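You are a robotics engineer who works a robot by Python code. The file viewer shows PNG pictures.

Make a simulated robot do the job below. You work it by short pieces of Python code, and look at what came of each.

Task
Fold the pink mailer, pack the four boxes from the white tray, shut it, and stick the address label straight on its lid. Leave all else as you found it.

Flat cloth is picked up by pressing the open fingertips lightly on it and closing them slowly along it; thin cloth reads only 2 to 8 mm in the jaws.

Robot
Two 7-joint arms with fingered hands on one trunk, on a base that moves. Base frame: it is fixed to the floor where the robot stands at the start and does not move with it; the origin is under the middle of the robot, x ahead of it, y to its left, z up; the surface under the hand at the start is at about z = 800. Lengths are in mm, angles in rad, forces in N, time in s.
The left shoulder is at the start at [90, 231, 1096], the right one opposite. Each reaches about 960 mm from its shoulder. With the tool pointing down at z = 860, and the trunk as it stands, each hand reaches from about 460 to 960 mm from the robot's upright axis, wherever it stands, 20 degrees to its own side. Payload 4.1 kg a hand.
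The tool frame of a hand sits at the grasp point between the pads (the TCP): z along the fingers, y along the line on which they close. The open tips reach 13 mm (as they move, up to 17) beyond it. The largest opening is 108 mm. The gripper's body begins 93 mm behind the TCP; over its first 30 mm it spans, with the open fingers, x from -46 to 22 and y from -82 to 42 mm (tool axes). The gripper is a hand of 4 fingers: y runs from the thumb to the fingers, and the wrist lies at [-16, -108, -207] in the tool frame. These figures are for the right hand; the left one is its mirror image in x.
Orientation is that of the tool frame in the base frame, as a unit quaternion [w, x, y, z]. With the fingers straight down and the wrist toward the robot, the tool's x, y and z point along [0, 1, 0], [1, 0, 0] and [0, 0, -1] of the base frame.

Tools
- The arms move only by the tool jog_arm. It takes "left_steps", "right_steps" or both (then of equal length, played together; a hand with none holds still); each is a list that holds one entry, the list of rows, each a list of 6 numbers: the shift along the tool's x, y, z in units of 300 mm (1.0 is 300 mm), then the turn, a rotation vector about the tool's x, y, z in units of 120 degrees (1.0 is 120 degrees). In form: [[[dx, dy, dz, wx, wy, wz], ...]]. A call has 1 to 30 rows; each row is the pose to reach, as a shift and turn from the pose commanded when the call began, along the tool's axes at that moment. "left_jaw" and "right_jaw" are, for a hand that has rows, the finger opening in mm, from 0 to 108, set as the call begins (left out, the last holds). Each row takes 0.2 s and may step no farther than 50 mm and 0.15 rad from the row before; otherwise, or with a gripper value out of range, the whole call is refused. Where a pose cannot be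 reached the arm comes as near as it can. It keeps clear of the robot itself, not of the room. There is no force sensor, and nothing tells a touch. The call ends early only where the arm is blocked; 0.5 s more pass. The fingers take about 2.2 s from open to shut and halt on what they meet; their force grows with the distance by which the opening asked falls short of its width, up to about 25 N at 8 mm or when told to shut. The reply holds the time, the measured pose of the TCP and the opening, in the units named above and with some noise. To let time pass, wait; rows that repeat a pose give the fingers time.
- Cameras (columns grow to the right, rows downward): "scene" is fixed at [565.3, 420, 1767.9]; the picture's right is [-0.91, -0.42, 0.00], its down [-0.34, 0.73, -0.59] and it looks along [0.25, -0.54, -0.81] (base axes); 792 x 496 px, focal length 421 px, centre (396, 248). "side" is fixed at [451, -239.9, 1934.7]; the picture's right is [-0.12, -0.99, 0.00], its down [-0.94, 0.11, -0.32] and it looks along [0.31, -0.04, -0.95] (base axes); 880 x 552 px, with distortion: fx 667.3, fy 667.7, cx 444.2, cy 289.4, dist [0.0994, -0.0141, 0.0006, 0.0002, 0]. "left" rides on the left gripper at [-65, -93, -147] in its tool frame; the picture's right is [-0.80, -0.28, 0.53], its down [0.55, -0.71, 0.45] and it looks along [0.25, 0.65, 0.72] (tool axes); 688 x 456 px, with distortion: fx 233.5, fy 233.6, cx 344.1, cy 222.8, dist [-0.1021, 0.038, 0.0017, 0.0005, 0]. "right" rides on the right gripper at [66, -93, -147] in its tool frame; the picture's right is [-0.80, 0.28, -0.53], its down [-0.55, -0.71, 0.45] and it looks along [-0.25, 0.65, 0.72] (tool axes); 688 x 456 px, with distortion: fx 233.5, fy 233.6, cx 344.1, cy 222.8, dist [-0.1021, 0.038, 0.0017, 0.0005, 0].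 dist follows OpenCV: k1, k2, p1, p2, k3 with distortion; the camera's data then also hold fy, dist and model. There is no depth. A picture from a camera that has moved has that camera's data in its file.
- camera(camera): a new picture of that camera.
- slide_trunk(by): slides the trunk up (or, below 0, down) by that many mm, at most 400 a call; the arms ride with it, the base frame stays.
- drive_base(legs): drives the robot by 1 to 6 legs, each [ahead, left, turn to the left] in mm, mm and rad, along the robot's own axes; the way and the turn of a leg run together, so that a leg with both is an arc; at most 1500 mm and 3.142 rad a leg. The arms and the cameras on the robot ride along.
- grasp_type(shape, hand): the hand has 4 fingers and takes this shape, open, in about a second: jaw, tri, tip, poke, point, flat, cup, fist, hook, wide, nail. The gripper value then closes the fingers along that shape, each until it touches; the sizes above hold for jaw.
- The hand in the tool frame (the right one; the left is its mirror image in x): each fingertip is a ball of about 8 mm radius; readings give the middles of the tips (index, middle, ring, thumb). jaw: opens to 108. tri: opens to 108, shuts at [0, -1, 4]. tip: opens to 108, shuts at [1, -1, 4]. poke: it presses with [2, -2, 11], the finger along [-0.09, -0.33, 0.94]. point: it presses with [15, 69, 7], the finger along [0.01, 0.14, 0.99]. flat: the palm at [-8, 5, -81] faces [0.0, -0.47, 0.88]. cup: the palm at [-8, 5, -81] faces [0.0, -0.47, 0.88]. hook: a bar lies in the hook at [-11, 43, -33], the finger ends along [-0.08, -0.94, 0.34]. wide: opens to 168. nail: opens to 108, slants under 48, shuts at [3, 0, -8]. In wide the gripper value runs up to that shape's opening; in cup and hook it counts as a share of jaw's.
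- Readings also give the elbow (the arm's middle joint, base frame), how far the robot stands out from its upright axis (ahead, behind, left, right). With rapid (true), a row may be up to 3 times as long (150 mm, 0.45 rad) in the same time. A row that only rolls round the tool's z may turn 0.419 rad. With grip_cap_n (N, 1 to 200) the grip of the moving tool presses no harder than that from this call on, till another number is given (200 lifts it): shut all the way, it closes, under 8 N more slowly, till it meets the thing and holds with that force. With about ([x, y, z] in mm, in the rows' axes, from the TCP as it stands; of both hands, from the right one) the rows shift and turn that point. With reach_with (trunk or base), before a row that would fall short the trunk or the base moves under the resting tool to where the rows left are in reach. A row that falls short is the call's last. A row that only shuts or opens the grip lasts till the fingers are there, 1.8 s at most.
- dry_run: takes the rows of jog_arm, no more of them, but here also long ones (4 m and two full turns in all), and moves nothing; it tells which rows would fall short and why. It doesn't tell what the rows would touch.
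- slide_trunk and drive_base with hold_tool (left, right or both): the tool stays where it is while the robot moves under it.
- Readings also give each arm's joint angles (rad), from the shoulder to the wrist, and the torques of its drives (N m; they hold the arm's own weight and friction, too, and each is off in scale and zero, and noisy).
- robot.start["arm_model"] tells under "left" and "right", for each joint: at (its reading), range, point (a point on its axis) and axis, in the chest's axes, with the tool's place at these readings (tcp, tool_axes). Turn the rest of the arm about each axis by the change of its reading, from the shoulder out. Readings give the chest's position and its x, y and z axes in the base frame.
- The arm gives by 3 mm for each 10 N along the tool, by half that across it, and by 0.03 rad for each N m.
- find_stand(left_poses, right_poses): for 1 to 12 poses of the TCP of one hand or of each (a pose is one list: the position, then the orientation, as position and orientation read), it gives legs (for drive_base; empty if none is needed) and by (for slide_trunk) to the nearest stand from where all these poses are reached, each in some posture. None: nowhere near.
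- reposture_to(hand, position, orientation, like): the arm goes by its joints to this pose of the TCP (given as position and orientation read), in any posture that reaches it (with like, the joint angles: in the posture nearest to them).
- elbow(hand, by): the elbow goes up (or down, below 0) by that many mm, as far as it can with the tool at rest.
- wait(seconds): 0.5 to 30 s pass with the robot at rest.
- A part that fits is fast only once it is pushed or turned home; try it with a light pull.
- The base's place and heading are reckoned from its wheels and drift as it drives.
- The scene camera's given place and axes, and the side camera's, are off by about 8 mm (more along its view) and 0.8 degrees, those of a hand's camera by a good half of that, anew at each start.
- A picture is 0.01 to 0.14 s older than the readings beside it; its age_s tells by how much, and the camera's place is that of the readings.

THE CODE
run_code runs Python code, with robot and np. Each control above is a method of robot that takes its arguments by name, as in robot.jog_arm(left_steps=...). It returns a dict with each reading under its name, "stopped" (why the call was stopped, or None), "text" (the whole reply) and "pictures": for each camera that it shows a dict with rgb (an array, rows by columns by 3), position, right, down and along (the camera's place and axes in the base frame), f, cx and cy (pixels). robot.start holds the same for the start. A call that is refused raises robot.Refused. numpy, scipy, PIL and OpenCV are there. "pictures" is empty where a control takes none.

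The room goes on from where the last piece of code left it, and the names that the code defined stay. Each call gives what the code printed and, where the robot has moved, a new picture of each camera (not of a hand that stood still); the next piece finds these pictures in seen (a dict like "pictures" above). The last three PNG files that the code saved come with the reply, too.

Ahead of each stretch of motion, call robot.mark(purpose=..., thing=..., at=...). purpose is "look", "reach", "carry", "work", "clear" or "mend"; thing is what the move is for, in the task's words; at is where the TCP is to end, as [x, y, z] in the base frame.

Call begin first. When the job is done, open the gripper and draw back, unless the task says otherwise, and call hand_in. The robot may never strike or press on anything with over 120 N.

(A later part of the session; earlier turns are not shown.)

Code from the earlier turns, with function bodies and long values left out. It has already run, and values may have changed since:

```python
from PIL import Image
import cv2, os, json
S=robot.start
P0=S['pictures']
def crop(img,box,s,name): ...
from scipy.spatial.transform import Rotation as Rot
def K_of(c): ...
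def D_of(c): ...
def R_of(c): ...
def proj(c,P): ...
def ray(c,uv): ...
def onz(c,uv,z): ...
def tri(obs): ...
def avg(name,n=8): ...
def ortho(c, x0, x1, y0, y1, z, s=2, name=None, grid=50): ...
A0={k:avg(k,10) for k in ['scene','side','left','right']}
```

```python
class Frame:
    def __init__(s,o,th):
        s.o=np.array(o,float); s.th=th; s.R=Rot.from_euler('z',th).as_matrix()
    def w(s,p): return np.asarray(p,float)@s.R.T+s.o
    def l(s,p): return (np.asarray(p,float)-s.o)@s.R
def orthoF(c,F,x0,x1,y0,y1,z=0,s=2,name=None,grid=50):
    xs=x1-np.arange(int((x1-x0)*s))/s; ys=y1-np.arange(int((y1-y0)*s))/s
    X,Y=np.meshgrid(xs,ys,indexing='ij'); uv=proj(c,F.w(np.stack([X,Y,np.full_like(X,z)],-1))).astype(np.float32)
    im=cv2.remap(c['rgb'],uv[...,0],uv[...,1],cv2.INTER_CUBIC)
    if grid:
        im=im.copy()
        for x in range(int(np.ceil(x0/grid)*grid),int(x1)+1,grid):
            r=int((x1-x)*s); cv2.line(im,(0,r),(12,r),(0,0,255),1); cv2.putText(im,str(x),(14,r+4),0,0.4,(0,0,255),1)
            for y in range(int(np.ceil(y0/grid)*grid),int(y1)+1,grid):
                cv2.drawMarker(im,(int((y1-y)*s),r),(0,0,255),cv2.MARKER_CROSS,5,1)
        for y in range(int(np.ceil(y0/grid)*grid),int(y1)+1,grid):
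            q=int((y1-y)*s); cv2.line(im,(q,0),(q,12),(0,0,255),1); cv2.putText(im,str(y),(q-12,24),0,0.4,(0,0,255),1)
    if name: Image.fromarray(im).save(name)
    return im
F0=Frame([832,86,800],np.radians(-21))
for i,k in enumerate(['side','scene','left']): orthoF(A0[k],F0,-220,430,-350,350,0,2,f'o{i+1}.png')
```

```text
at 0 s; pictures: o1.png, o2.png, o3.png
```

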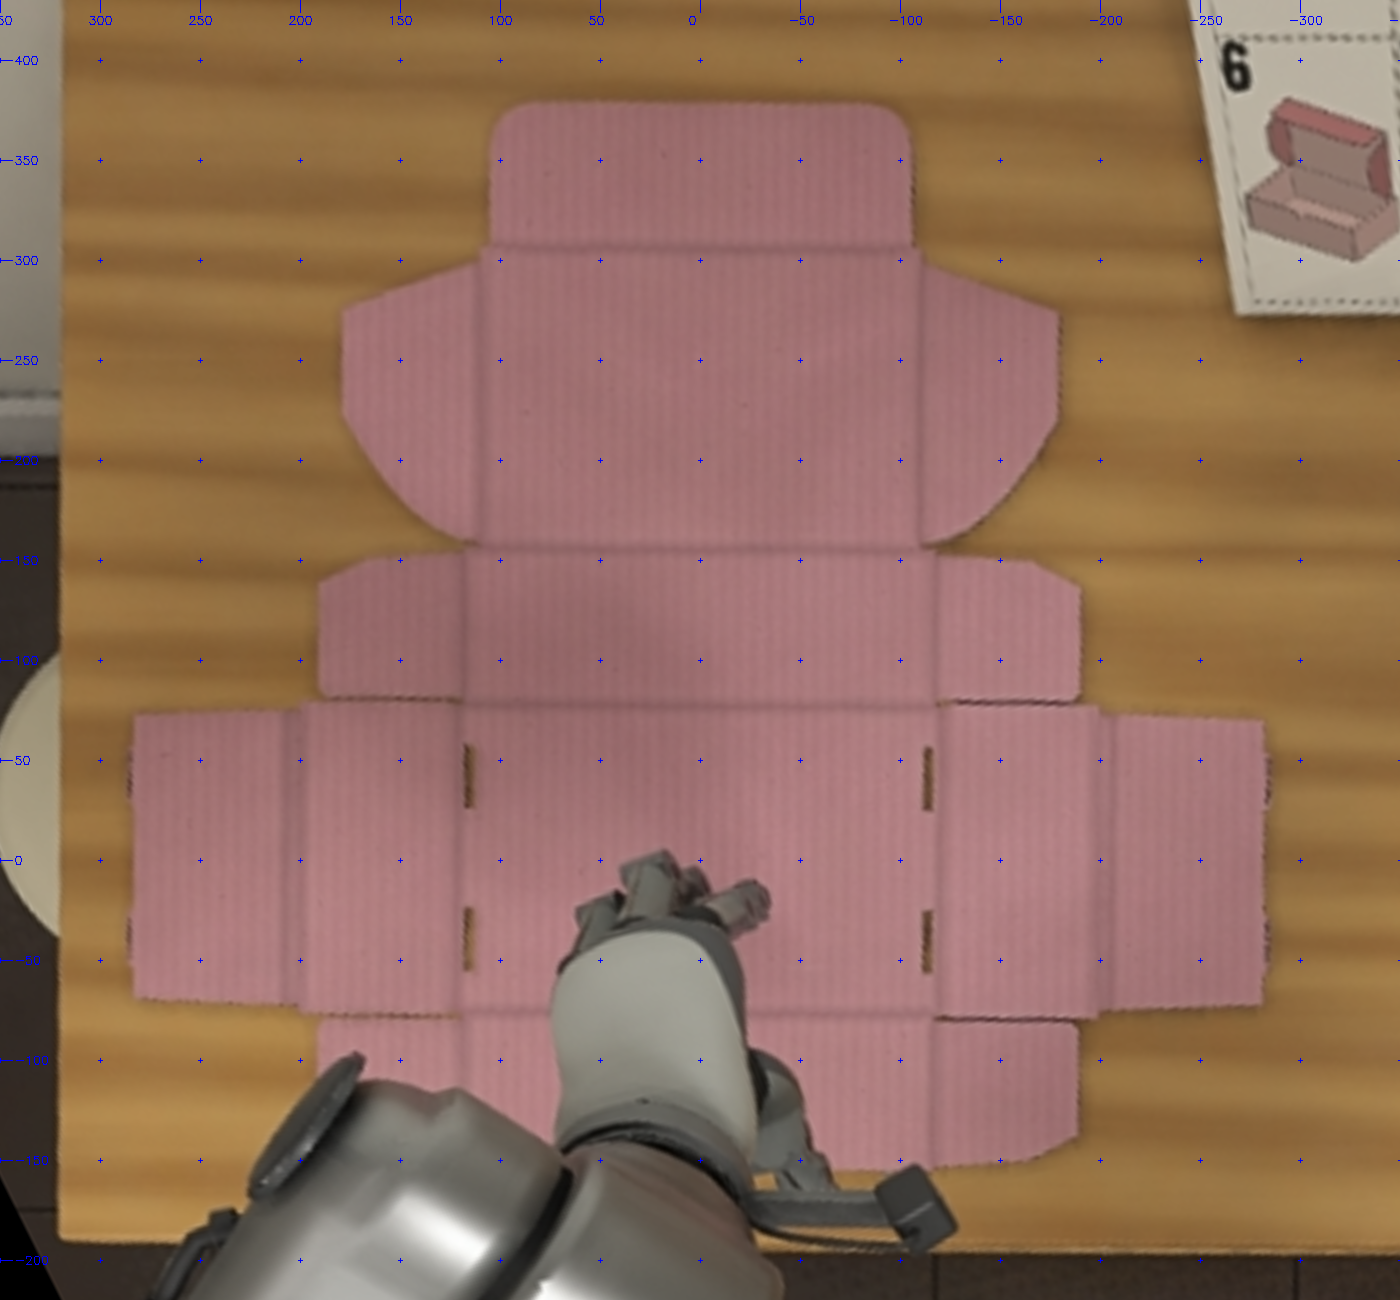

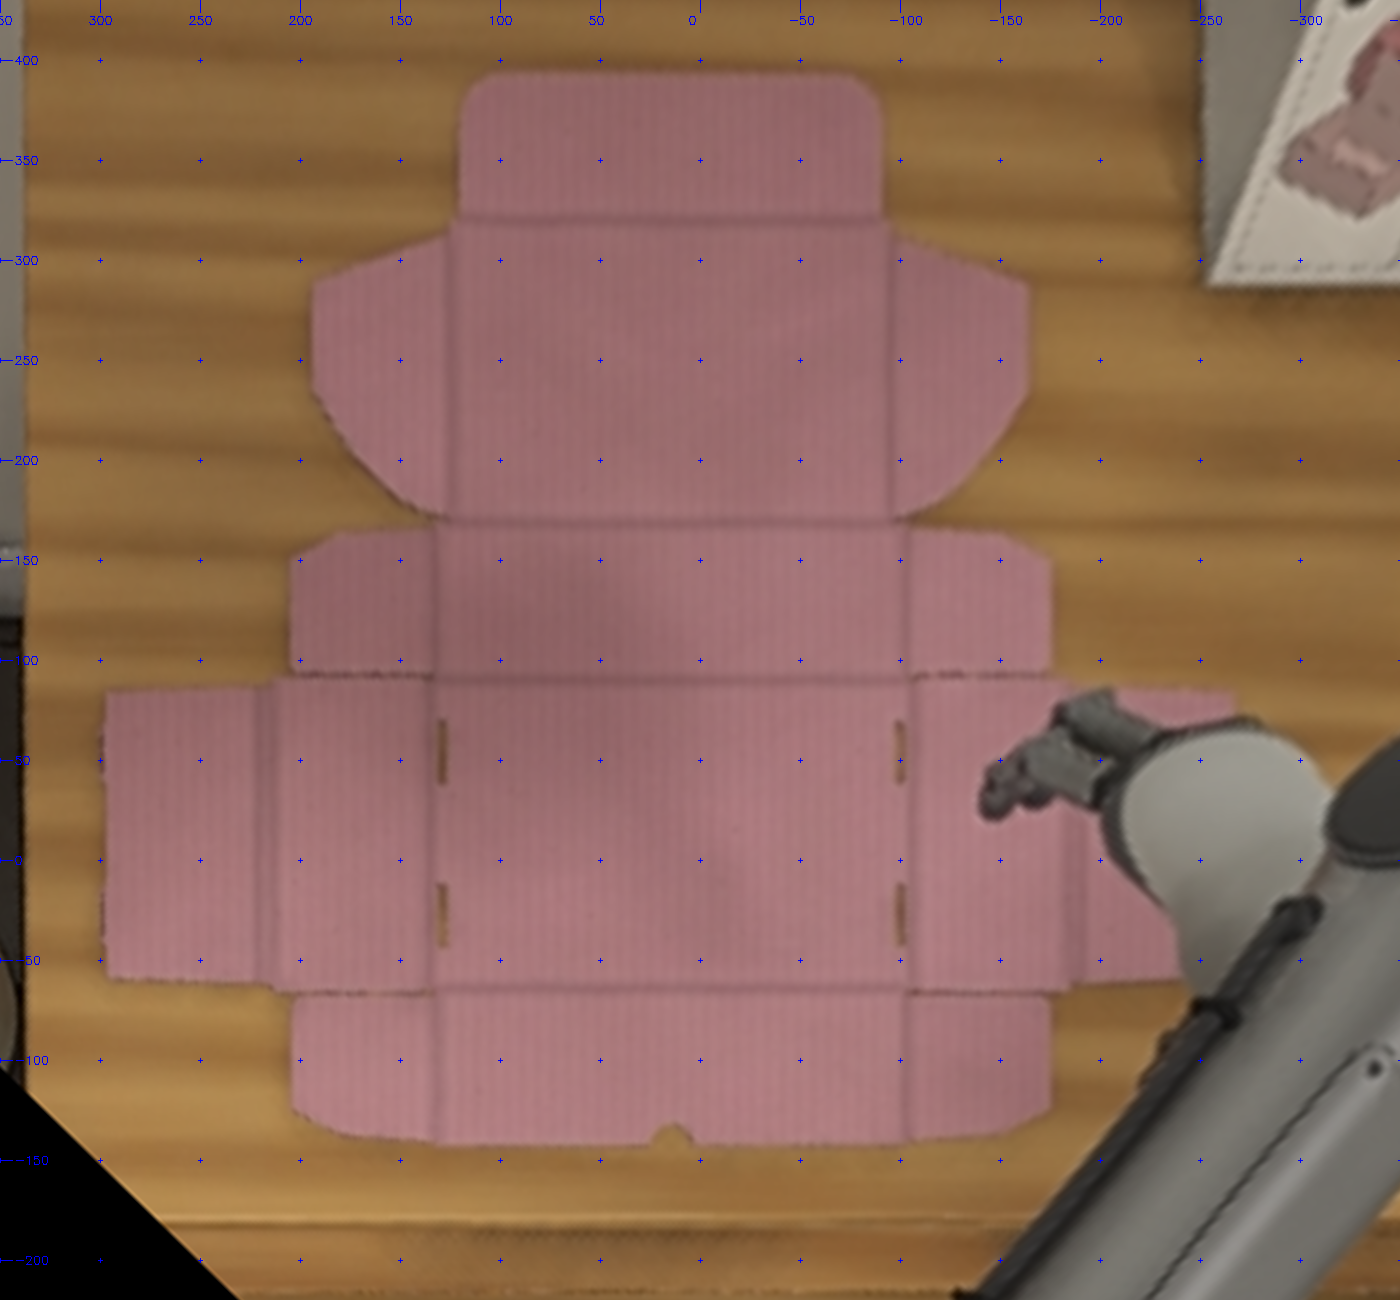

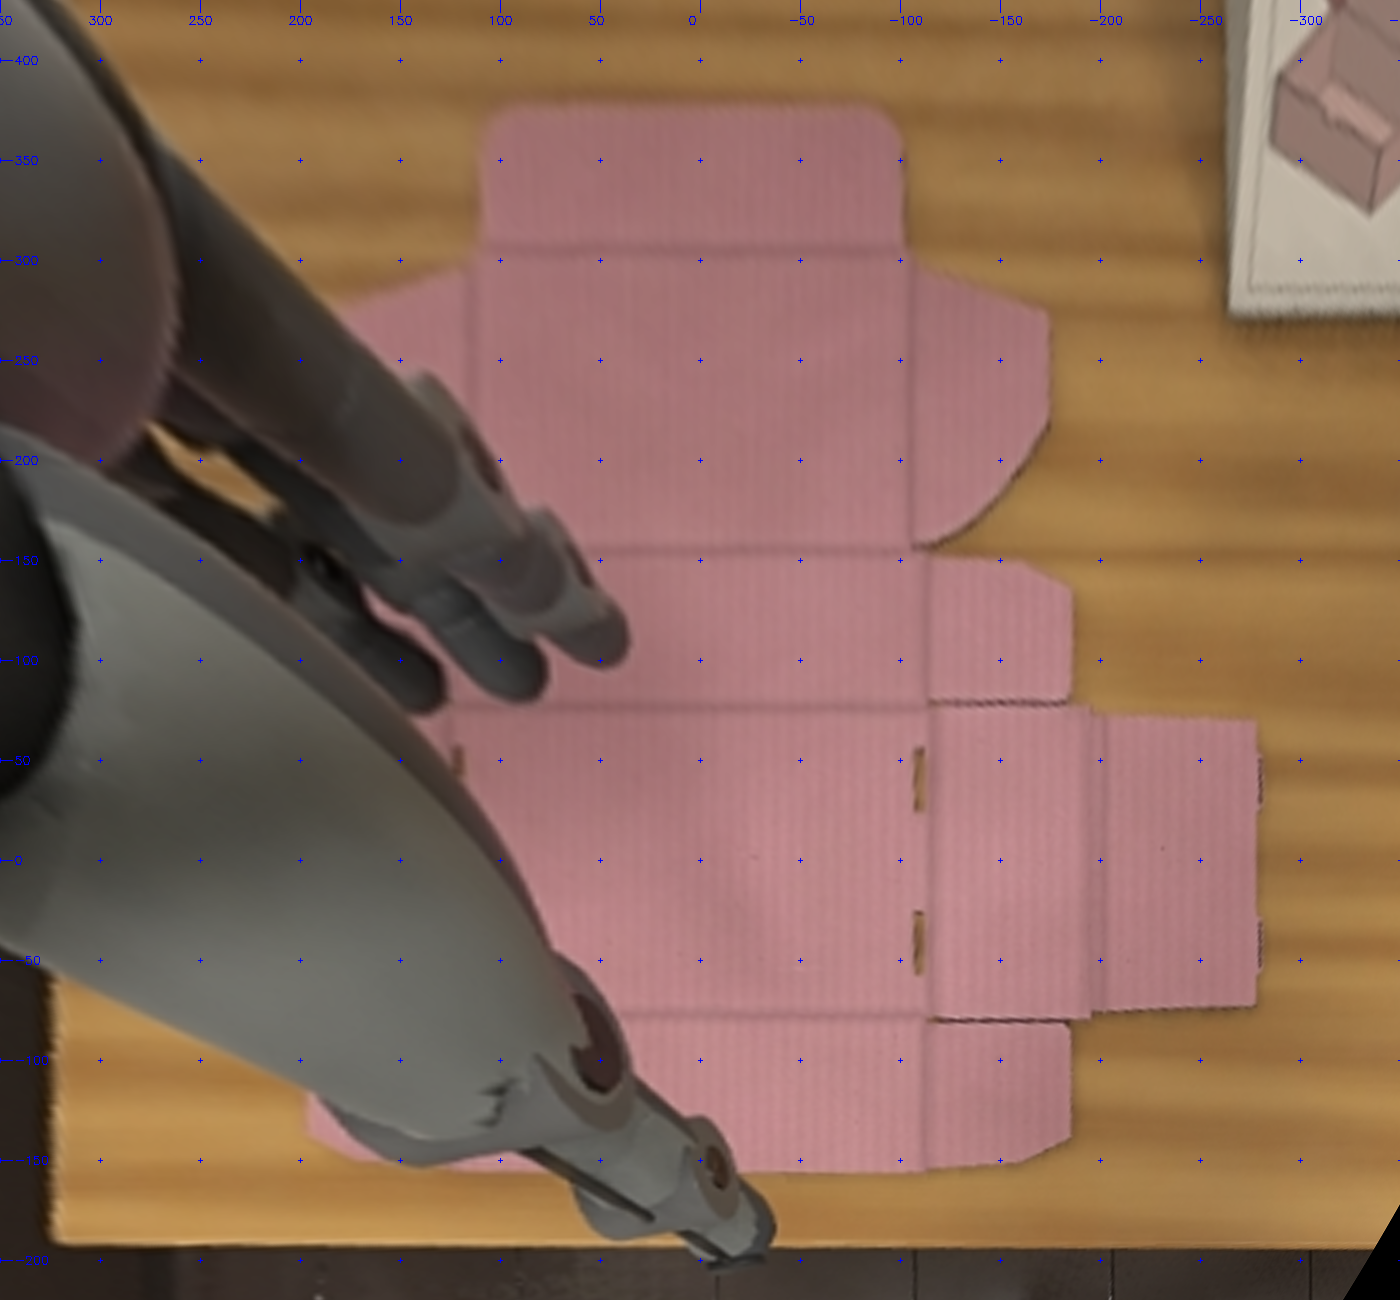

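```python
orthoF(A0['side'],F0,-220,520,-900,-200,0,1.8,'o1.png')
AM=S['arm_model']
def fk_chest(h,q,all=False):
    m=AM[h]; R=np.eye(3); t=np.zeros(3); pts=[]; axs=[]
    for i in range(7):
        p=np.array(m['point'][i]); a=np.array(m['axis'][i]); a=a/np.linalg.norm(a)
        pts.append(R@p+t); axs.append(R@a)
        Ri=Rot.from_rotvec(a*(q[i]-m['at'][i])).as_matrix()
        t=t+R@(p-Ri@p); R=R@Ri
    P=R@np.array(m['tcp'])+t; Rt=R@np.array(m['tool_axes']).T
    return (P,Rt,np.array(pts),np.array(axs)) if all else (P,Rt)
def ik_chest(h,P,Rt,q0,it=100,pull=0.05):
    rg=np.array(AM[h]['range']); q=np.array(q0,float); mid=rg.mean(1); half=(rg[:,1]-rg[:,0])/2
    for k in range(it):
        p,R,pts,axs=fk_chest(h,q,True)
        e=np.r_[(P-p)/300,Rot.from_matrix(Rt@R.T).as_rotvec()]
        J=np.vstack([np.cross(axs,p-pts).T/300,axs.T])
        Ji=J.T@np.linalg.inv(J@J.T+1e-4*np.eye(6))
        g=-((q-mid)/half)**5*pull*4
        dq=Ji@e+(np.eye(7)-Ji@J)@g
        n=np.abs(dq).max()
        if n>0.3: dq*=0.3/n
        q=np.clip(q+dq,rg[:,0]+0.02,rg[:,1]-0.02)
        if n<2e-4: break
    p,R=fk_chest(h,q)
    return q,np.linalg.norm(P-p),np.linalg.norm(Rot.from_matrix(Rt@R.T).as_rotvec())
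def Rdown(yaw=0,pitch=0,roll=0):
    # yaw: heading of tool y (deg, about up); pitch>0: the fingers point on toward +y (wrist lower); roll about tool y
    R0=np.array([[0,1,0],[1,0,0],[0,0,-1.]]).T
    return Rot.from_euler('z',yaw,degrees=True).as_matrix()@R0@Rot.from_euler('x',-pitch,degrees=True).as_matrix()@Rot.from_euler('y',roll,degrees=True).as_matrix()
print(Rdown(0,30)[:,2])
np.set_printoptions(precision=2,suppress=True,linewidth=160)
tests={'right':[((-155,-40,0),0,0),((-40,-40,60),0,0),((0,-285,0),90,0),((0,-120,160),90,0),((0,-60,80),90,0),((0,-118,20),90,0),((115,-190,0),90,0),((250,-179,0),90,0),((379,-40,0),0,0),((-10,-630,20),0,0),((-10,-630,20),90,0),((0,0,20),0,0),((0,0,20),45,0),((280,-728,80),0,70)]}
for D,V,T in [(600,-60,0),(600,-60,150),(600,-60,250),(560,-60,200)]:
    print(D,V,T)
    for p,yaw,pit in tests['right']:
        Pc=np.array([p[0]+D-3,p[1]-V,p[2]+800-1069-T])
        q,e,er=ik_chest('right',Pc,Rdown(yaw,pit),AM['right']['at'])
        print('  ',p,yaw,q,round(e),round(er,2),fk_chest('right',q,True)[2][3]+[3-D,V,269+T])
```

```text
[ 0.5        0.        -0.8660254]
600 -60 0
   (-155, -40, 0) 0 [ 1.53  0.55 -1.73  2.45  0.74 -1.68  2.3 ] 0 0.0 [-131.26 -360.32  291.41]
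   (-40, -40, 60) 0 [ 1.61  0.67 -1.6   2.2   0.89 -1.47  1.98] 0 0.0 [-141.27 -391.68  336.81]
   (0, -285, 0) 90 [ 0.9   1.06 -0.79  1.82  1.81 -1.23 -0.77] 0 0.0 [-271.45 -581.23  194.75]
   (0, -120, 160) 90 [ 1.32  0.89 -0.9   1.85  1.85 -1.25 -0.36] 0 0.0 [-183.77 -495.76  285.48]
   (0, -60, 80) 90 [ 1.25  0.75 -0.99  1.84  1.66 -1.15 -0.3 ] 0 0.0 [-165.56 -456.04  237.27]
   (0, -118, 20) 90 [ 1.1   0.82 -0.97  1.86  1.63 -1.13 -0.43] 0 0.0 [-195.34 -496.09  199.13]
   (115, -190, 0) 90 [ 1.14  0.7  -0.87  1.32  1.75 -1.3  -0.86] 0 0.0 [-174.25 -455.75  193.59]
   (250, -179, 0) 90 [ 1.34  0.37 -0.7   0.56  1.59 -1.47 -1.24] 57 0.03 [-130.97 -317.46  226.72]
   (379, -40, 0) 0 [ 1.47 -0.01 -1.67  0.18  1.63 -0.85  0.61] 138 0.12 [-155.92 -163.53  209.06]
   (-10, -630, 20) 0 [ 0.21  1.43 -0.26  1.83  1.18 -0.95  0.44] 0 0.0 [-460.73 -672.51  220.4 ]
   (-10, -630, 20) 90 [ 0.91  1.28 -0.73  1.03  2.08 -1.68 -1.61] 0 0.0 [-316.48 -623.43  249.99]
   (0, 0, 20) 0 [ 1.51  0.53 -1.57  1.98  0.82 -1.45  1.89] 0 0.0 [-129.97 -352.8   286.28]
   (0, 0, 20) 45 [ 1.24  0.63 -1.26  1.98  0.86 -1.12  0.89] 0 0.0 [-155.55 -417.73  205.32]
   (280, -728, 80) 0 [ 1.04  0.99 -1.58  0.6   1.57  0.83  0.35] 42 0.03 [-239.77 -550.26  191.52]
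600 -60 150
   (-155, -40, 0) 0 [ 0.23  0.1  -1.02  2.04 -0.33 -1.75  1.  ] 0 0.0 [-425.15 -305.29   49.87]
   (-40, -40, 60) 0 [ 1.11  0.52 -1.5   2.02  0.46 -1.56  1.8 ] 0 0.0 [-169.1  -395.55  289.84]
   (0, -285, 0) 90 [ 0.71  0.89 -0.82  1.65  1.63 -1.14 -0.95] 0 0.0 [-284.96 -551.89  256.65]
   (0, -120, 160) 90 [ 1.09  0.82 -0.98  1.86  1.62 -1.12 -0.44] 0 0.0 [-197.5  -496.73  342.74]
   (0, -60, 80) 90 [ 1.02  0.64 -1.05  1.75  1.45 -1.05 -0.42] 0 0.0 [-188.61 -444.58  287.7 ]
   (0, -118, 20) 90 [ 0.88  0.68 -1.01  1.71  1.44 -1.04 -0.59] 0 0.0 [-221.91 -473.1   252.82]
   (115, -190, 0) 90 [ 0.97  0.52 -0.83  1.09  1.59 -1.22 -1.08] 0 0.0 [-188.72 -412.94  260.28]
   (250, -179, 0) 90 [ 1.32  0.16 -0.73  0.07  1.61 -1.3  -1.61] 89 0.04 [-139.44 -240.87  347.62]
   (379, -40, 0) 0 [ 1.27  0.06 -1.87  0.41  1.56 -0.67  0.87] 196 0.2 [-164.33 -212.84  287.57]
   (-10, -630, 20) 0 [ 0.14  1.12 -0.28  1.66  0.93 -0.87  0.32] 0 0.0 [-459.89 -636.87  253.7 ]
   (-10, -630, 20) 90 [ 0.78  1.03 -0.63  0.77  1.87 -1.61 -1.82] 0 0.0 [-288.88 -584.69  313.71]
   (0, 0, 20) 0 [ 1.    0.36 -1.4   1.75  0.38 -1.5   1.63] 0 0.0 [-185.56 -347.47  235.01]
   (0, 0, 20) 45 [ 0.89  0.47 -1.21  1.77  0.58 -1.06  0.71] 0 0.0 [-210.08 -396.8   215.82]
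   (280, -728, 80) 0 [ 0.9   0.87 -1.55  0.55  1.57  0.97  0.27] 113 0.08 [-245.46 -528.1   282.16]
600 -60 250
   (-155, -40, 0) 0 [ 0.15  0.14 -1.06  1.81 -0.38 -1.46  1.11] 0 0.0 [-456.4  -323.44  143.58]
   (-40, -40, 60) 0 [ 0.66  0.34 -1.23  1.77  0.09 -1.51  1.42] 0 0.0 [-273.18 -369.46  237.12]
   (0, -285, 0) 90 [ 0.62  0.73 -0.8   1.43  1.54 -1.11 -1.13] 0 0.0 [-292.41 -512.75  300.88]
   (0, -120, 160) 90 [ 0.93  0.73 -1.    1.77  1.49 -1.06 -0.54] 0 0.0 [-214.34 -483.31  377.99]
   (0, -60, 80) 90 [ 0.88  0.53 -1.06  1.59  1.35 -1.   -0.57] 0 0.0 [-212.59 -421.95  326.09]
   (0, -118, 20) 90 [ 0.76  0.55 -0.99  1.5   1.37 -1.   -0.77] 0 0.0 [-243.81 -440.35  296.3 ]
   (115, -190, 0) 90 [ 0.95  0.31 -0.73  0.66  1.51 -1.19 -1.39] 0 0.0 [-186.94 -340.13  330.95]
   (250, -179, 0) 90 [ 1.19  0.11 -0.75  0.07  1.62 -1.2  -1.68] 130 0.05 [-156.07 -237.3   396.3 ]
   (379, -40, 0) 0 [ 1.17  0.1  -1.86  0.59  1.34 -0.42  1.11] 205 0.27 [-173.56 -239.77  356.76]
   (-10, -630, 20) 0 [ 0.15  0.93 -0.3   1.45  0.84 -0.76  0.18] 0 0.0 [-450.74 -597.6   293.19]
   (-10, -630, 20) 90 [ 0.86  0.78 -0.46  0.26  1.57 -1.62 -2.14] 22 0.02 [-231.74 -511.26  382.23]
   (0, 0, 20) 0 [ 0.7   0.2  -1.23  1.48  0.08 -1.36  1.41] 0 0.0 [-263.73 -316.77  236.62]
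   (0, 0, 20) 45 [ 0.71  0.35 -1.17  1.55  0.46 -0.92  0.56] 0 0.0 [-255.12 -369.51  253.43]
   (280, -728, 80) 0 [ 0.83  0.8  -1.54  0.54  1.57  1.06  0.21] 169 0.1 [-253.68 -514.34  349.45]
560 -60 200
   (-155, -40, 0) 0 [-0.02  0.03 -1.    1.97 -0.52 -1.55  0.9 ] 0 0.0 [-478.31 -282.92   86.27]
   (-40, -40, 60) 0 [ 0.82  0.44 -1.39  2.01  0.22 -1.66  1.64] 0 0.0 [-189.26 -391.88  238.58]
   (0, -285, 0) 90 [ 0.58  0.88 -0.82  1.71  1.54 -1.08 -0.95] 0 0.0 [-277.15 -558.36  277.83]
   (0, -120, 160) 90 [ 0.97  0.83 -1.01  1.97  1.49 -1.06 -0.38] 0 0.0 [-179.21 -511.23  359.03]
   (0, -60, 80) 90 [ 0.9   0.64 -1.09  1.83  1.31 -1.01 -0.37] 0 0.0 [-173.15 -454.91  300.08]
   (0, -118, 20) 90 [ 0.76  0.67 -1.03  1.77  1.32 -1.   -0.57] 0 0.0 [-211.03 -480.97  268.1 ]
   (115, -190, 0) 90 [ 0.85  0.55 -0.85  1.22  1.54 -1.15 -1.05] 0 0.0 [-177.61 -433.16  276.04]
   (250, -179, 0) 90 [ 1.23  0.15 -0.73  0.12  1.61 -1.27 -1.63] 71 0.03 [-107.91 -248.86  364.47]
   (379, -40, 0) 0 [ 1.28  0.14 -1.98  0.65  1.42 -0.52  1.16] 149 0.19 [-115.45 -241.    346.37]
   (-10, -630, 20) 0 [ 0.01  1.03 -0.2   1.68  0.85 -0.84  0.27] 0 0.0 [-457.48 -622.4   267.79]
   (-10, -630, 20) 90 [ 0.6   1.05 -0.55  0.91  1.86 -1.54 -1.82] 0 0.0 [-290.25 -600.27  333.15]
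   (0, 0, 20) 0 [ 0.75  0.27 -1.29  1.72  0.14 -1.54  1.49] 0 0.0 [-209.08 -338.81  202.68]
   (0, 0, 20) 45 [ 0.74  0.43 -1.21  1.79  0.43 -1.06  0.7 ] 0 0.0 [-208.54 -396.76  219.01]
   (280, -728, 80) 0 [ 0.81  0.72 -1.56  0.28  1.52  1.06  0.42] 101 0.06 [-211.66 -491.38  276.99]
at 0 s; pictures: o1.png
```

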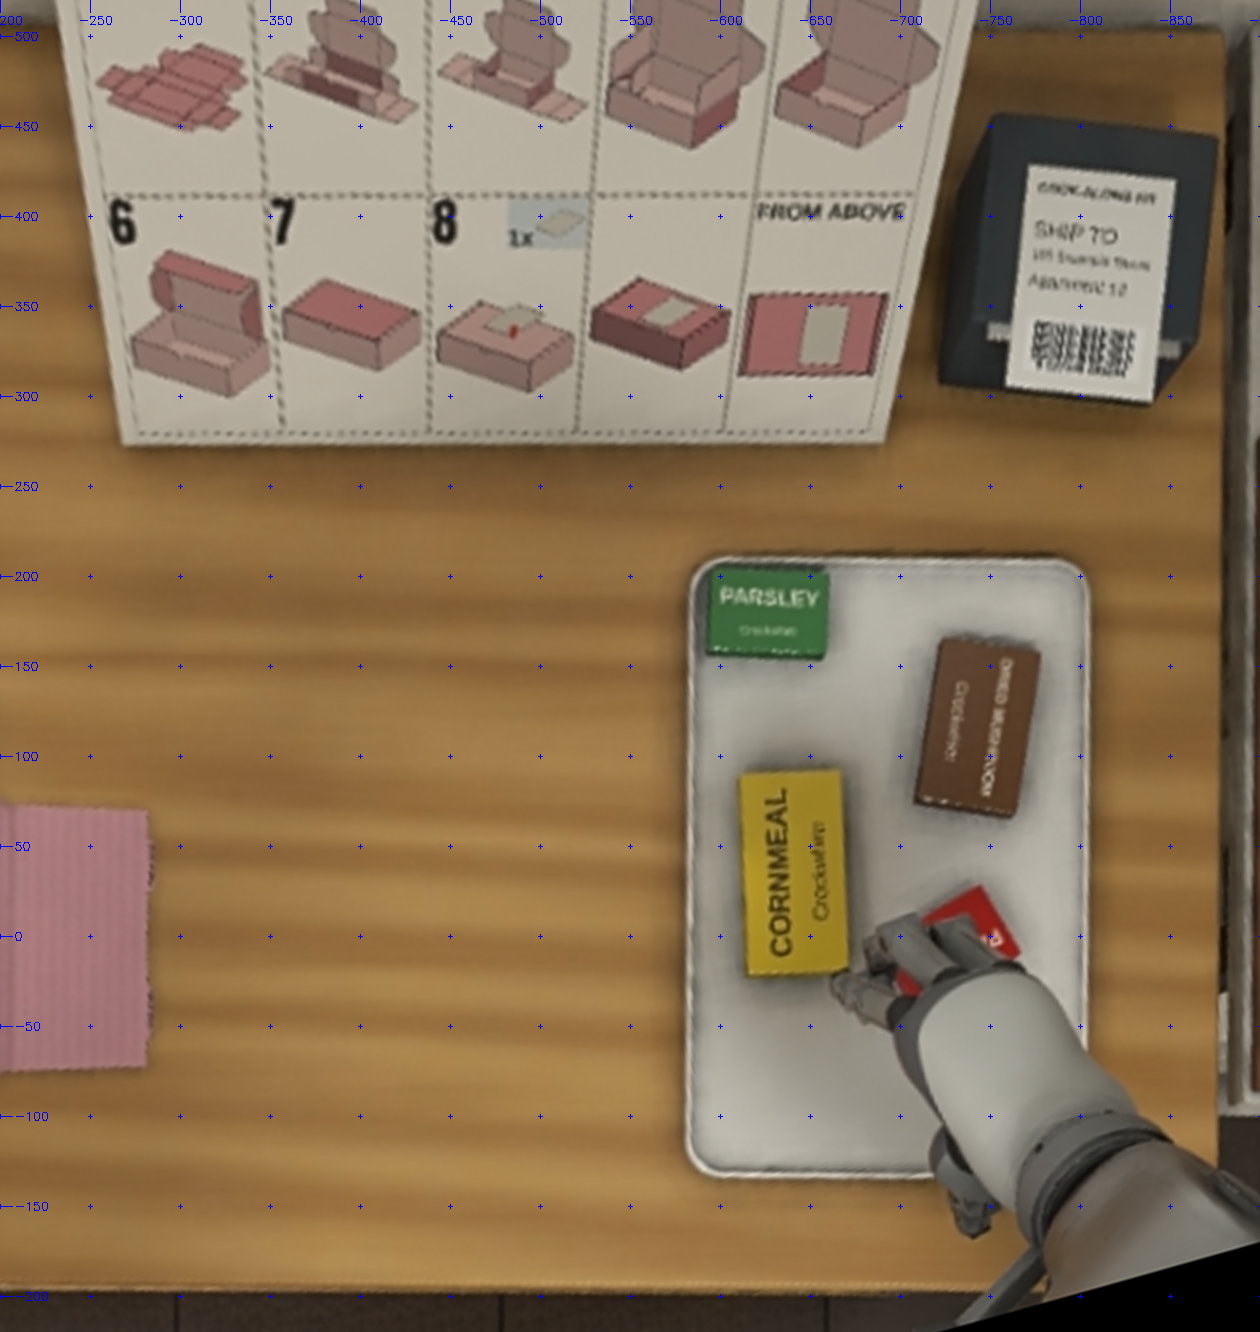

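```python
def quat(R):
    x,y,z,w=Rot.from_matrix(R).as_quat(); return [w,x,y,z]
def qmat(q): return Rot.from_quat([q[1],q[2],q[3],q[0]]).as_matrix()
def test(h,p,R,D,V,T):
    P=[p[0]+D,p[1]-V,p[2]+800-T]
    r=robot.find_stand(**{h+'_poses':[list(map(float,P))+quat(R)]})
    return r
r=test('right',(-140,-60,5),Rdown(0,15),570,-120,150); print({k:v for k,v in r.items() if k!='pictures'})
print(onz(A0['scene'],[[585,404],[535,422],[660,432],[679,385],[675,470]],250))
crop(A0['scene']['rgb'],(440,250,792,496),4,'c1.png')
```

```text
{'stopped': None, 'text': 'legs: []\nby: 0.0', 'legs': [], 'by': 0.0}
[[ 140.53 -247.61  250.  ]
 [ 285.86 -114.69  250.  ]
 [-106.58 -259.35  250.  ]
 [-156.07 -457.25  250.  ]
 [-159.83 -157.23  250.  ]]
at 0 s; pictures: scene, side, c1.png
```

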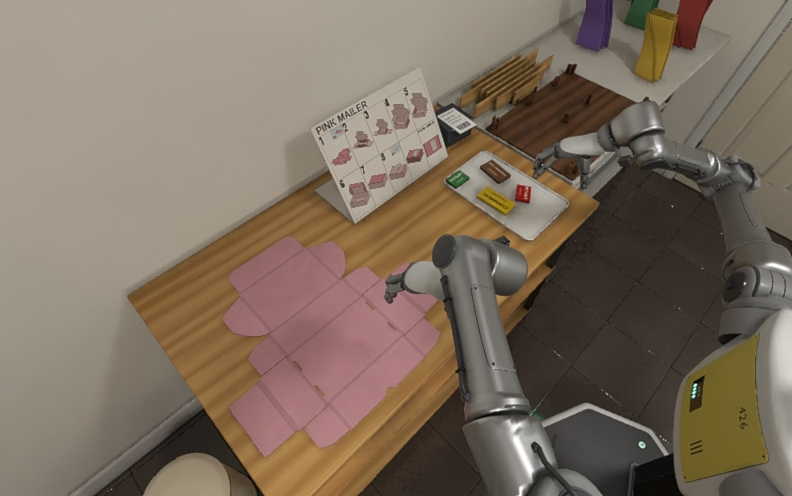

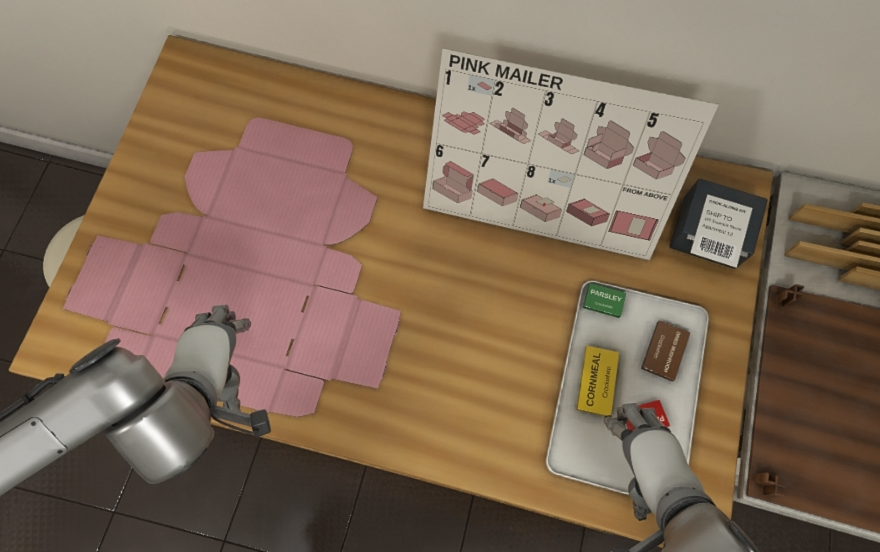

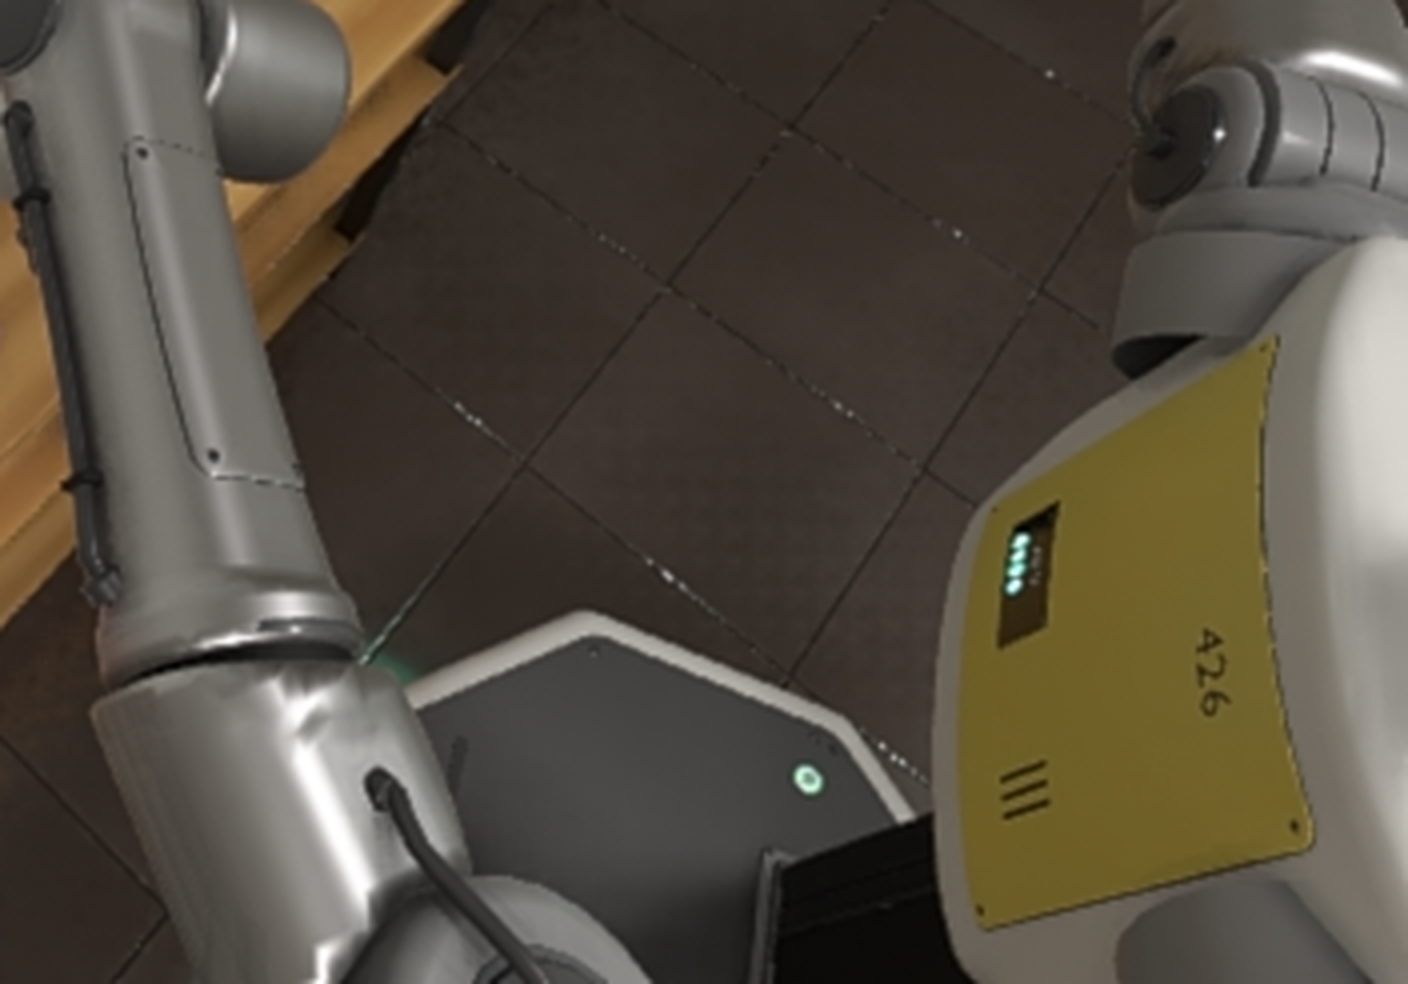

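```python
poses=[('right',(-140,-60,5),0,15),('left',(-140,60,5),0,15),('right',(-20,-60,60),0,0),('left',(10,60,5),-90,0),('right',(10,-60,5),90,0),('left',(275,135,5),19,0),('left',(-50,135,180),19,0),('left',(0,270,5),-90,10),('right',(0,-270,5),90,10),('right',(0,-60,150),90,0),('left',(0,60,150),-90,0),('left',(0,118,20),-90,0),('right',(0,-118,20),90,0),('right',(-100,-170,40),60,0),('left',(-100,170,40),-60,0),('right',(110,-170,40),90,0),('left',(110,170,40),-90,0),('right',(180,-620,15),0,0),('right',(115,-730,15),-10,0),('right',(35,-635,15),-90,0),('right',(35,-635,15),90,0)]
for D,V,T in [(570,-120,0),(570,-120,120),(600,-120,60)]:
    print(D,V,T)
    for h,p,y,pi in poses:
        r=test(h,p,Rdown(y,pi),D,V,T)
        Pc=np.array([p[0]+D-3,p[1]-V,p[2]+800-1069-T])
        q0=np.array([1.2,0.7,-1.1,1.8,1.3,-1.2,0.5]) if h=='right' else np.array([1.2,0.7,-1.1,1.8,-1.3,1.2,-0.5])
        q,e,er=ik_chest(h,Pc,Rdown(y,pi),q0)
        print('  ',h,p,y,pi,r['legs'],r['by'],q,round(e))
```

```text
570 -120 0
   right (-140, -60, 5) 0 15 [] 0.0 [ 1.62  0.32 -1.87  2.44  0.61 -1.91  2.54] 0
   left (-140, 60, 5) 0 15 [] 100.0 [ 1.7   0.96 -1.93  2.49 -2.69  1.61 -0.9 ] 71
   right (-20, -60, 60) 0 0 [] 0.0 [ 1.66  0.57 -1.61  2.16  0.93 -1.48  2.04] 0
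   left (10, 60, 5) -90 0 [] 0.0 [ 0.83  0.78 -0.55  1.41 -1.53  1.48 -2.98] 49
   right (10, -60, 5) 90 0 [] 0.0 [ 1.19  0.61 -1.11  1.82  1.47 -1.04 -0.21] 0
   left (275, 135, 5) 19 0 [[75.0, 0.0, 0.0]] 0.0 [ 1.5   0.74 -1.62  0.85 -1.8   0.9  -2.22] 0
   left (-50, 135, 180) 19 0 [] 0.0 [ 1.83  1.42 -1.51  2.17 -1.81  1.41 -1.65] 0
   left (0, 270, 5) -90 10 [] -100.0 [ 0.72  0.86 -0.16  0.92 -1.49  1.8  -2.98] 72
   right (0, -270, 5) 90 10 [] 0.0 [ 0.8   0.99 -0.7   1.95  1.79 -1.12 -0.68] 0
   right (0, -60, 150) 90 0 [] 100.0 [ 1.42  0.69 -1.01  1.87  1.7  -1.15 -0.12] 0
   left (0, 60, 150) -90 0 [] 0.0 [ 0.99  0.79 -0.38  1.49 -1.48  1.72 -2.98] 40
   left (0, 118, 20) -90 0 [] 0.0 [ 0.77  0.84 -0.42  1.41 -1.52  1.58 -2.98] 52
   right (0, -118, 20) 90 0 [] 0.0 [ 1.16  0.75 -1.07  1.94  1.54 -1.05 -0.25] 0
   right (-100, -170, 40) 60 0 [] 0.0 [ 1.09  1.   -1.19  2.47  0.95 -1.07  0.72] 0
   left (-100, 170, 40) -60 0 [] 0.0 [ 0.35  1.18 -0.17  1.97 -1.54  1.29 -2.98] 27
   right (110, -170, 40) 90 0 [[75.0, 0.0, 0.0]] 0.0 [ 1.21  0.69 -0.95  1.51  1.72 -1.22 -0.62] 0
   left (110, 170, 40) -90 0 [[75.0, 0.0, 0.0]] 0.0 [ 1.14  0.72 -0.59  0.59 -1.49  1.65 -2.98] 71
   right (180, -620, 15) 0 0 [[75.0, 0.0, 0.0]] 0.0 [ 0.92  1.22 -0.94  1.43  1.18 -0.9   0.49] 0
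   right (115, -730, 15) -10 0 [[75.0, 0.0, 0.0]] 0.0 [ 0.76  1.4  -0.87  1.47  1.22 -0.84  0.54] 0
   right (35, -635, 15) -90 0 [] 0.0 [ 1.28  1.36 -1.56  1.85  1.13 -1.64  2.4 ] 0
   right (35, -635, 15) 90 0 [[75.0, -75.0, 0.0]] 0.0 [ 0.88  1.26 -0.71  1.19  2.07 -1.59 -1.47] 0
570 -120 120
   right (-140, -60, 5) 0 15 [] 0.0 [ 0.01 -0.08 -1.06  1.99 -0.78 -1.51  0.87] 0
   left (-140, 60, 5) 0 15 [] 0.0 [ 1.66  0.47 -2.38  2.44 -2.84  1.66 -0.4 ] 14
   right (-20, -60, 60) 0 0 [] 0.0 [ 1.3   0.46 -1.59  2.03  0.6  -1.56  1.94] 0
   left (10, 60, 5) -90 0 [] 0.0 [ 0.74  0.72 -0.67  1.25 -1.54  1.31 -2.98] 57
   right (10, -60, 5) 90 0 [] 0.0 [ 1.01  0.51 -1.16  1.69  1.33 -0.96 -0.34] 0
   left (275, 135, 5) 19 0 [[75.0, 0.0, 0.0]] -100.0 [ 1.34  0.61 -1.65  0.67 -1.83  0.74 -2.22] 0
   left (-50, 135, 180) 19 0 [] 0.0 [ 1.57  1.33 -1.53  2.23 -2.1   1.35 -1.46] 0
   left (0, 270, 5) -90 10 [[75.0, 0.0, 0.0]] 0.0 [ 0.78  0.76 -0.36  0.48 -1.48  1.66 -2.98] 88
   right (0, -270, 5) 90 10 [] 0.0 [ 0.67  0.88 -0.78  1.81  1.68 -1.04 -0.85] 0
   right (0, -60, 150) 90 0 [] 0.0 [ 1.23  0.64 -1.11  1.87  1.5  -1.05 -0.16] 0
   left (0, 60, 150) -90 0 [] 0.0 [ 0.83  0.8  -0.51  1.48 -1.52  1.52 -2.98] 46
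   left (0, 118, 20) -90 0 [] 0.0 [ 0.68  0.79 -0.55  1.26 -1.54  1.4  -2.98] 60
   right (0, -118, 20) 90 0 [] 0.0 [ 0.98  0.66 -1.13  1.82  1.37 -0.97 -0.36] 0
   right (-100, -170, 40) 60 0 [] 0.0 [ 0.81  0.88 -1.24  2.33  0.67 -1.02  0.6 ] 0
   left (-100, 170, 40) -60 0 [] 0.0 [ 0.32  1.23 -0.52  1.88 -1.56  0.93 -2.98] 33
   right (110, -170, 40) 90 0 [[75.0, 0.0, 0.0]] 0.0 [ 1.05  0.59 -0.96  1.41  1.59 -1.14 -0.74] 0
   left (110, 170, 40) -90 0 [[75.0, 0.0, 0.0]] 0.0 [ 1.22  0.48 -0.99  0.05 -1.19  1.53 -2.98] 122
   right (180, -620, 15) 0 0 [[75.0, -75.0, 0.0]] 0.0 [ 0.78  1.07 -0.94  1.29  1.05 -0.75  0.47] 0
   right (115, -730, 15) -10 0 [[75.0, -75.0, 0.0]] 0.0 [ 0.64  1.25 -0.91  1.33  1.09 -0.67  0.56] 0
   right (35, -635, 15) -90 0 [] 0.0 [ 0.89  1.2  -1.29  1.71  0.89 -1.63  2.39] 0
   right (35, -635, 15) 90 0 [[150.0, 0.0, 0.0]] 0.0 [ 0.75  1.09 -0.65  1.05  1.92 -1.52 -1.61] 0
600 -120 60
   right (-140, -60, 5) 0 15 [] 0.0 [ 0.14 -0.15 -0.99  2.04 -0.72 -1.65  0.76] 0
   left (-140, 60, 5) 0 15 [] 0.0 [ 1.31  1.03 -1.68  2.49 -2.84  1.57 -1.19] 8
   right (-20, -60, 60) 0 0 [] 0.0 [ 1.47  0.52 -1.59  2.02  0.77 -1.49  1.93] 0
   left (10, 60, 5) -90 0 [] 0.0 [ 0.84  0.71 -0.62  1.19 -1.54  1.4  -2.98] 56
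   right (10, -60, 5) 90 0 [[0.0, 75.0, 0.0]] 0.0 [ 1.12  0.53 -1.11  1.65  1.45 -1.02 -0.36] 0
   left (275, 135, 5) 19 0 [[150.0, 0.0, 0.0]] 0.0 [ 1.4   0.57 -1.58  0.52 -1.74  0.81 -2.4 ] 0
   left (-50, 135, 180) 19 0 [] 0.0 [ 1.7   1.34 -1.53  2.12 -1.95  1.34 -1.6 ] 0
   left (0, 270, 5) -90 10 [[75.0, 0.0, 0.0]] 0.0 [ 0.9   0.78 -0.4   0.42 -1.46  1.71 -2.98] 86
   right (0, -270, 5) 90 10 [] 0.0 [ 0.77  0.88 -0.73  1.78  1.74 -1.13 -0.81] 0
   right (0, -60, 150) 90 0 [] 0.0 [ 1.33  0.63 -1.04  1.77  1.63 -1.13 -0.23] 0
   left (0, 60, 150) -90 0 [] 0.0 [ 0.96  0.77 -0.48  1.36 -1.51  1.61 -2.98] 46
   left (0, 118, 20) -90 0 [] 0.0 [ 0.79  0.78 -0.52  1.2  -1.53  1.49 -2.98] 59
   right (0, -118, 20) 90 0 [] 0.0 [ 1.09  0.67 -1.09  1.78  1.5  -1.03 -0.38] 0
   right (-100, -170, 40) 60 0 [] 0.0 [ 0.96  0.93 -1.19  2.33  0.87 -1.03  0.6 ] 0
   left (-100, 170, 40) -60 0 [] 0.0 [ 0.39  1.18 -0.38  1.85 -1.55  1.13 -2.98] 31
   right (110, -170, 40) 90 0 [[75.0, 75.0, 0.0]] 0.0 [ 1.16  0.58 -0.93  1.31  1.67 -1.22 -0.77] 0
   left (110, 170, 40) -90 0 [[75.0, 75.0, 0.0]] 0.0 [ 1.33  0.46 -1.15  0.05 -1.09  1.58 -2.98] 136
   right (180, -620, 15) 0 0 [[75.0, -75.0, 0.0]] 0.0 [ 0.9   1.06 -0.92  1.22  1.14 -0.84  0.39] 0
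   right (115, -730, 15) -10 0 [[75.0, -75.0, 0.0]] 0.0 [ 0.77  1.25 -0.89  1.28  1.17 -0.78  0.47] 0
   right (35, -635, 15) -90 0 [] 0.0 [ 1.13  1.23 -1.46  1.68  1.04 -1.61  2.36] 0
   right (35, -635, 15) 90 0 [[75.0, -150.0, 0.0]] 0.0 [ 0.91  1.1  -0.73  0.95  1.97 -1.6  -1.6 ] 0
at 0 s; pictures: scene, side
```

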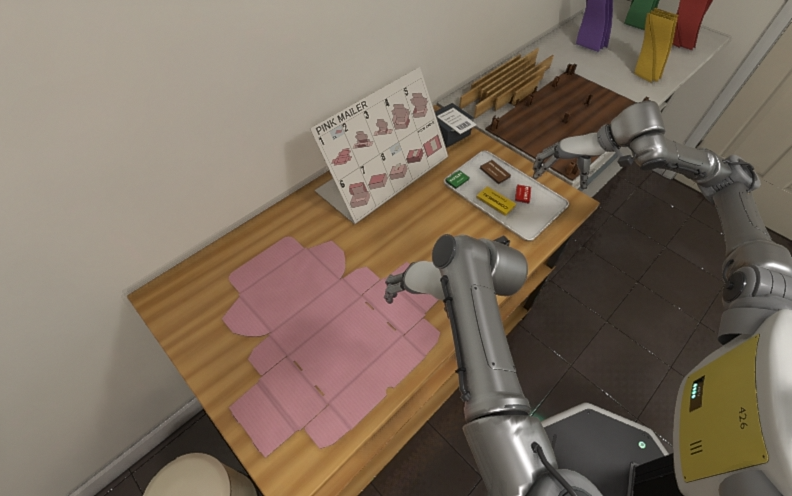

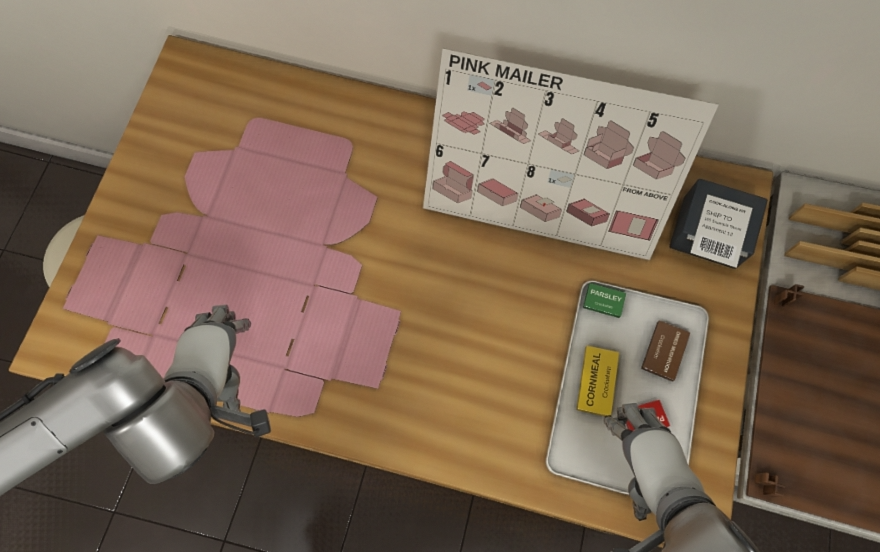

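```python
LOG=[]
def brief(r):
    for k in ['stopped','time','left_position','left_orientation','left_gripper_width','left_joint angles','left_joint torques','right_position','right_orientation','right_gripper_width','right_joint angles','right_joint torques','robot x, y, heading','chest position']:
        print(k,r.get(k))
robot.mark(purpose='reach',thing='pink mailer',at=[905.,-30.,1112.])
r=robot.drive_base(legs=[[229.8,242.3,-0.368]])
brief(r)
r=robot.slide_trunk(by=80)
print(r['text']); last=r
```

```text
stopped None
time 2.9
left_position [909.0, -28.2, 1031.2]
left_orientation [-0.001, 0.825, 0.565, 0.0]
left_gripper_width 107.7
left_joint angles [1.918, 0.785, -1.484, 1.464, -1.709, 1.281, -2.004]
left_joint torques [23.42, 6.32, 8.58, -2.95, 0.15, -0.54, 0.21]
right_position [552.5, -433.9, 984.5]
right_orientation [-0.001, 0.825, 0.565, -0.001]
right_gripper_width 107.9
right_joint angles [0.026, 1.419, 0.433, 2.269, 1.347, -1.504, 0.635]
right_joint torques [8.15, 16.95, 8.78, 0.77, -1.25, 0.81, 0.01]
robot x, y, heading [269.9, 195.7, -0.37]
chest position [275.1, 194.3, 1068.4]
time: 4.4
left_position: [909.1, -29.0, 1110.4]
left_orientation: [-0.002, 0.825, 0.565, 0.0]
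left_gripper_width: 107.7
left_shape: jaw
left_fingertips: [[-8.8, 61.7, 4.2], [10.1, 61.8, 3.6], [28.4, 61.6, 0.3], [6.9, -60.8, 1.6]]
left_joint angles: [1.915, 0.784, -1.482, 1.464, -1.712, 1.281, -2.004]
left_joint torques: [23.79, 6.94, 9.08, -2.92, 0.26, -0.44, 0.22]
left_elbow: [790.1, 360.2, 1339.3]
right_position: [552.2, -434.2, 1064.2]
right_orientation: [-0.001, 0.825, 0.565, -0.001]
right_gripper_width: 107.9
right_shape: jaw
right_fingertips: [[9.0, 61.1, 3.9], [-10.2, 61.9, 3.4], [-27.8, 61.3, 0.3], [-6.2, -61.2, 2.6]]
right_joint angles: [0.023, 1.417, 0.431, 2.269, 1.344, -1.503, 0.635]
right_joint torques: [8.42, 17.59, 9.58, 0.82, -1.12, 0.66, 0.01]
right_elbow: [146.6, -416.9, 1102.1]
trunk travel left (down, up): [-655.0, 285.0]
robot x, y, heading: [269.8, 195.7, -0.37]
stands out: [757.0, 289.0, 412.0, 698.0]
chest position: [276.3, 192.6, 1148.9]
chest axes: [[0.9322, -0.3619, -0.0037], [0.3619, 0.9322, 0.0018], [0.0028, -0.003, 1.0]]
at 4 s; pictures: scene, right, left, side
```

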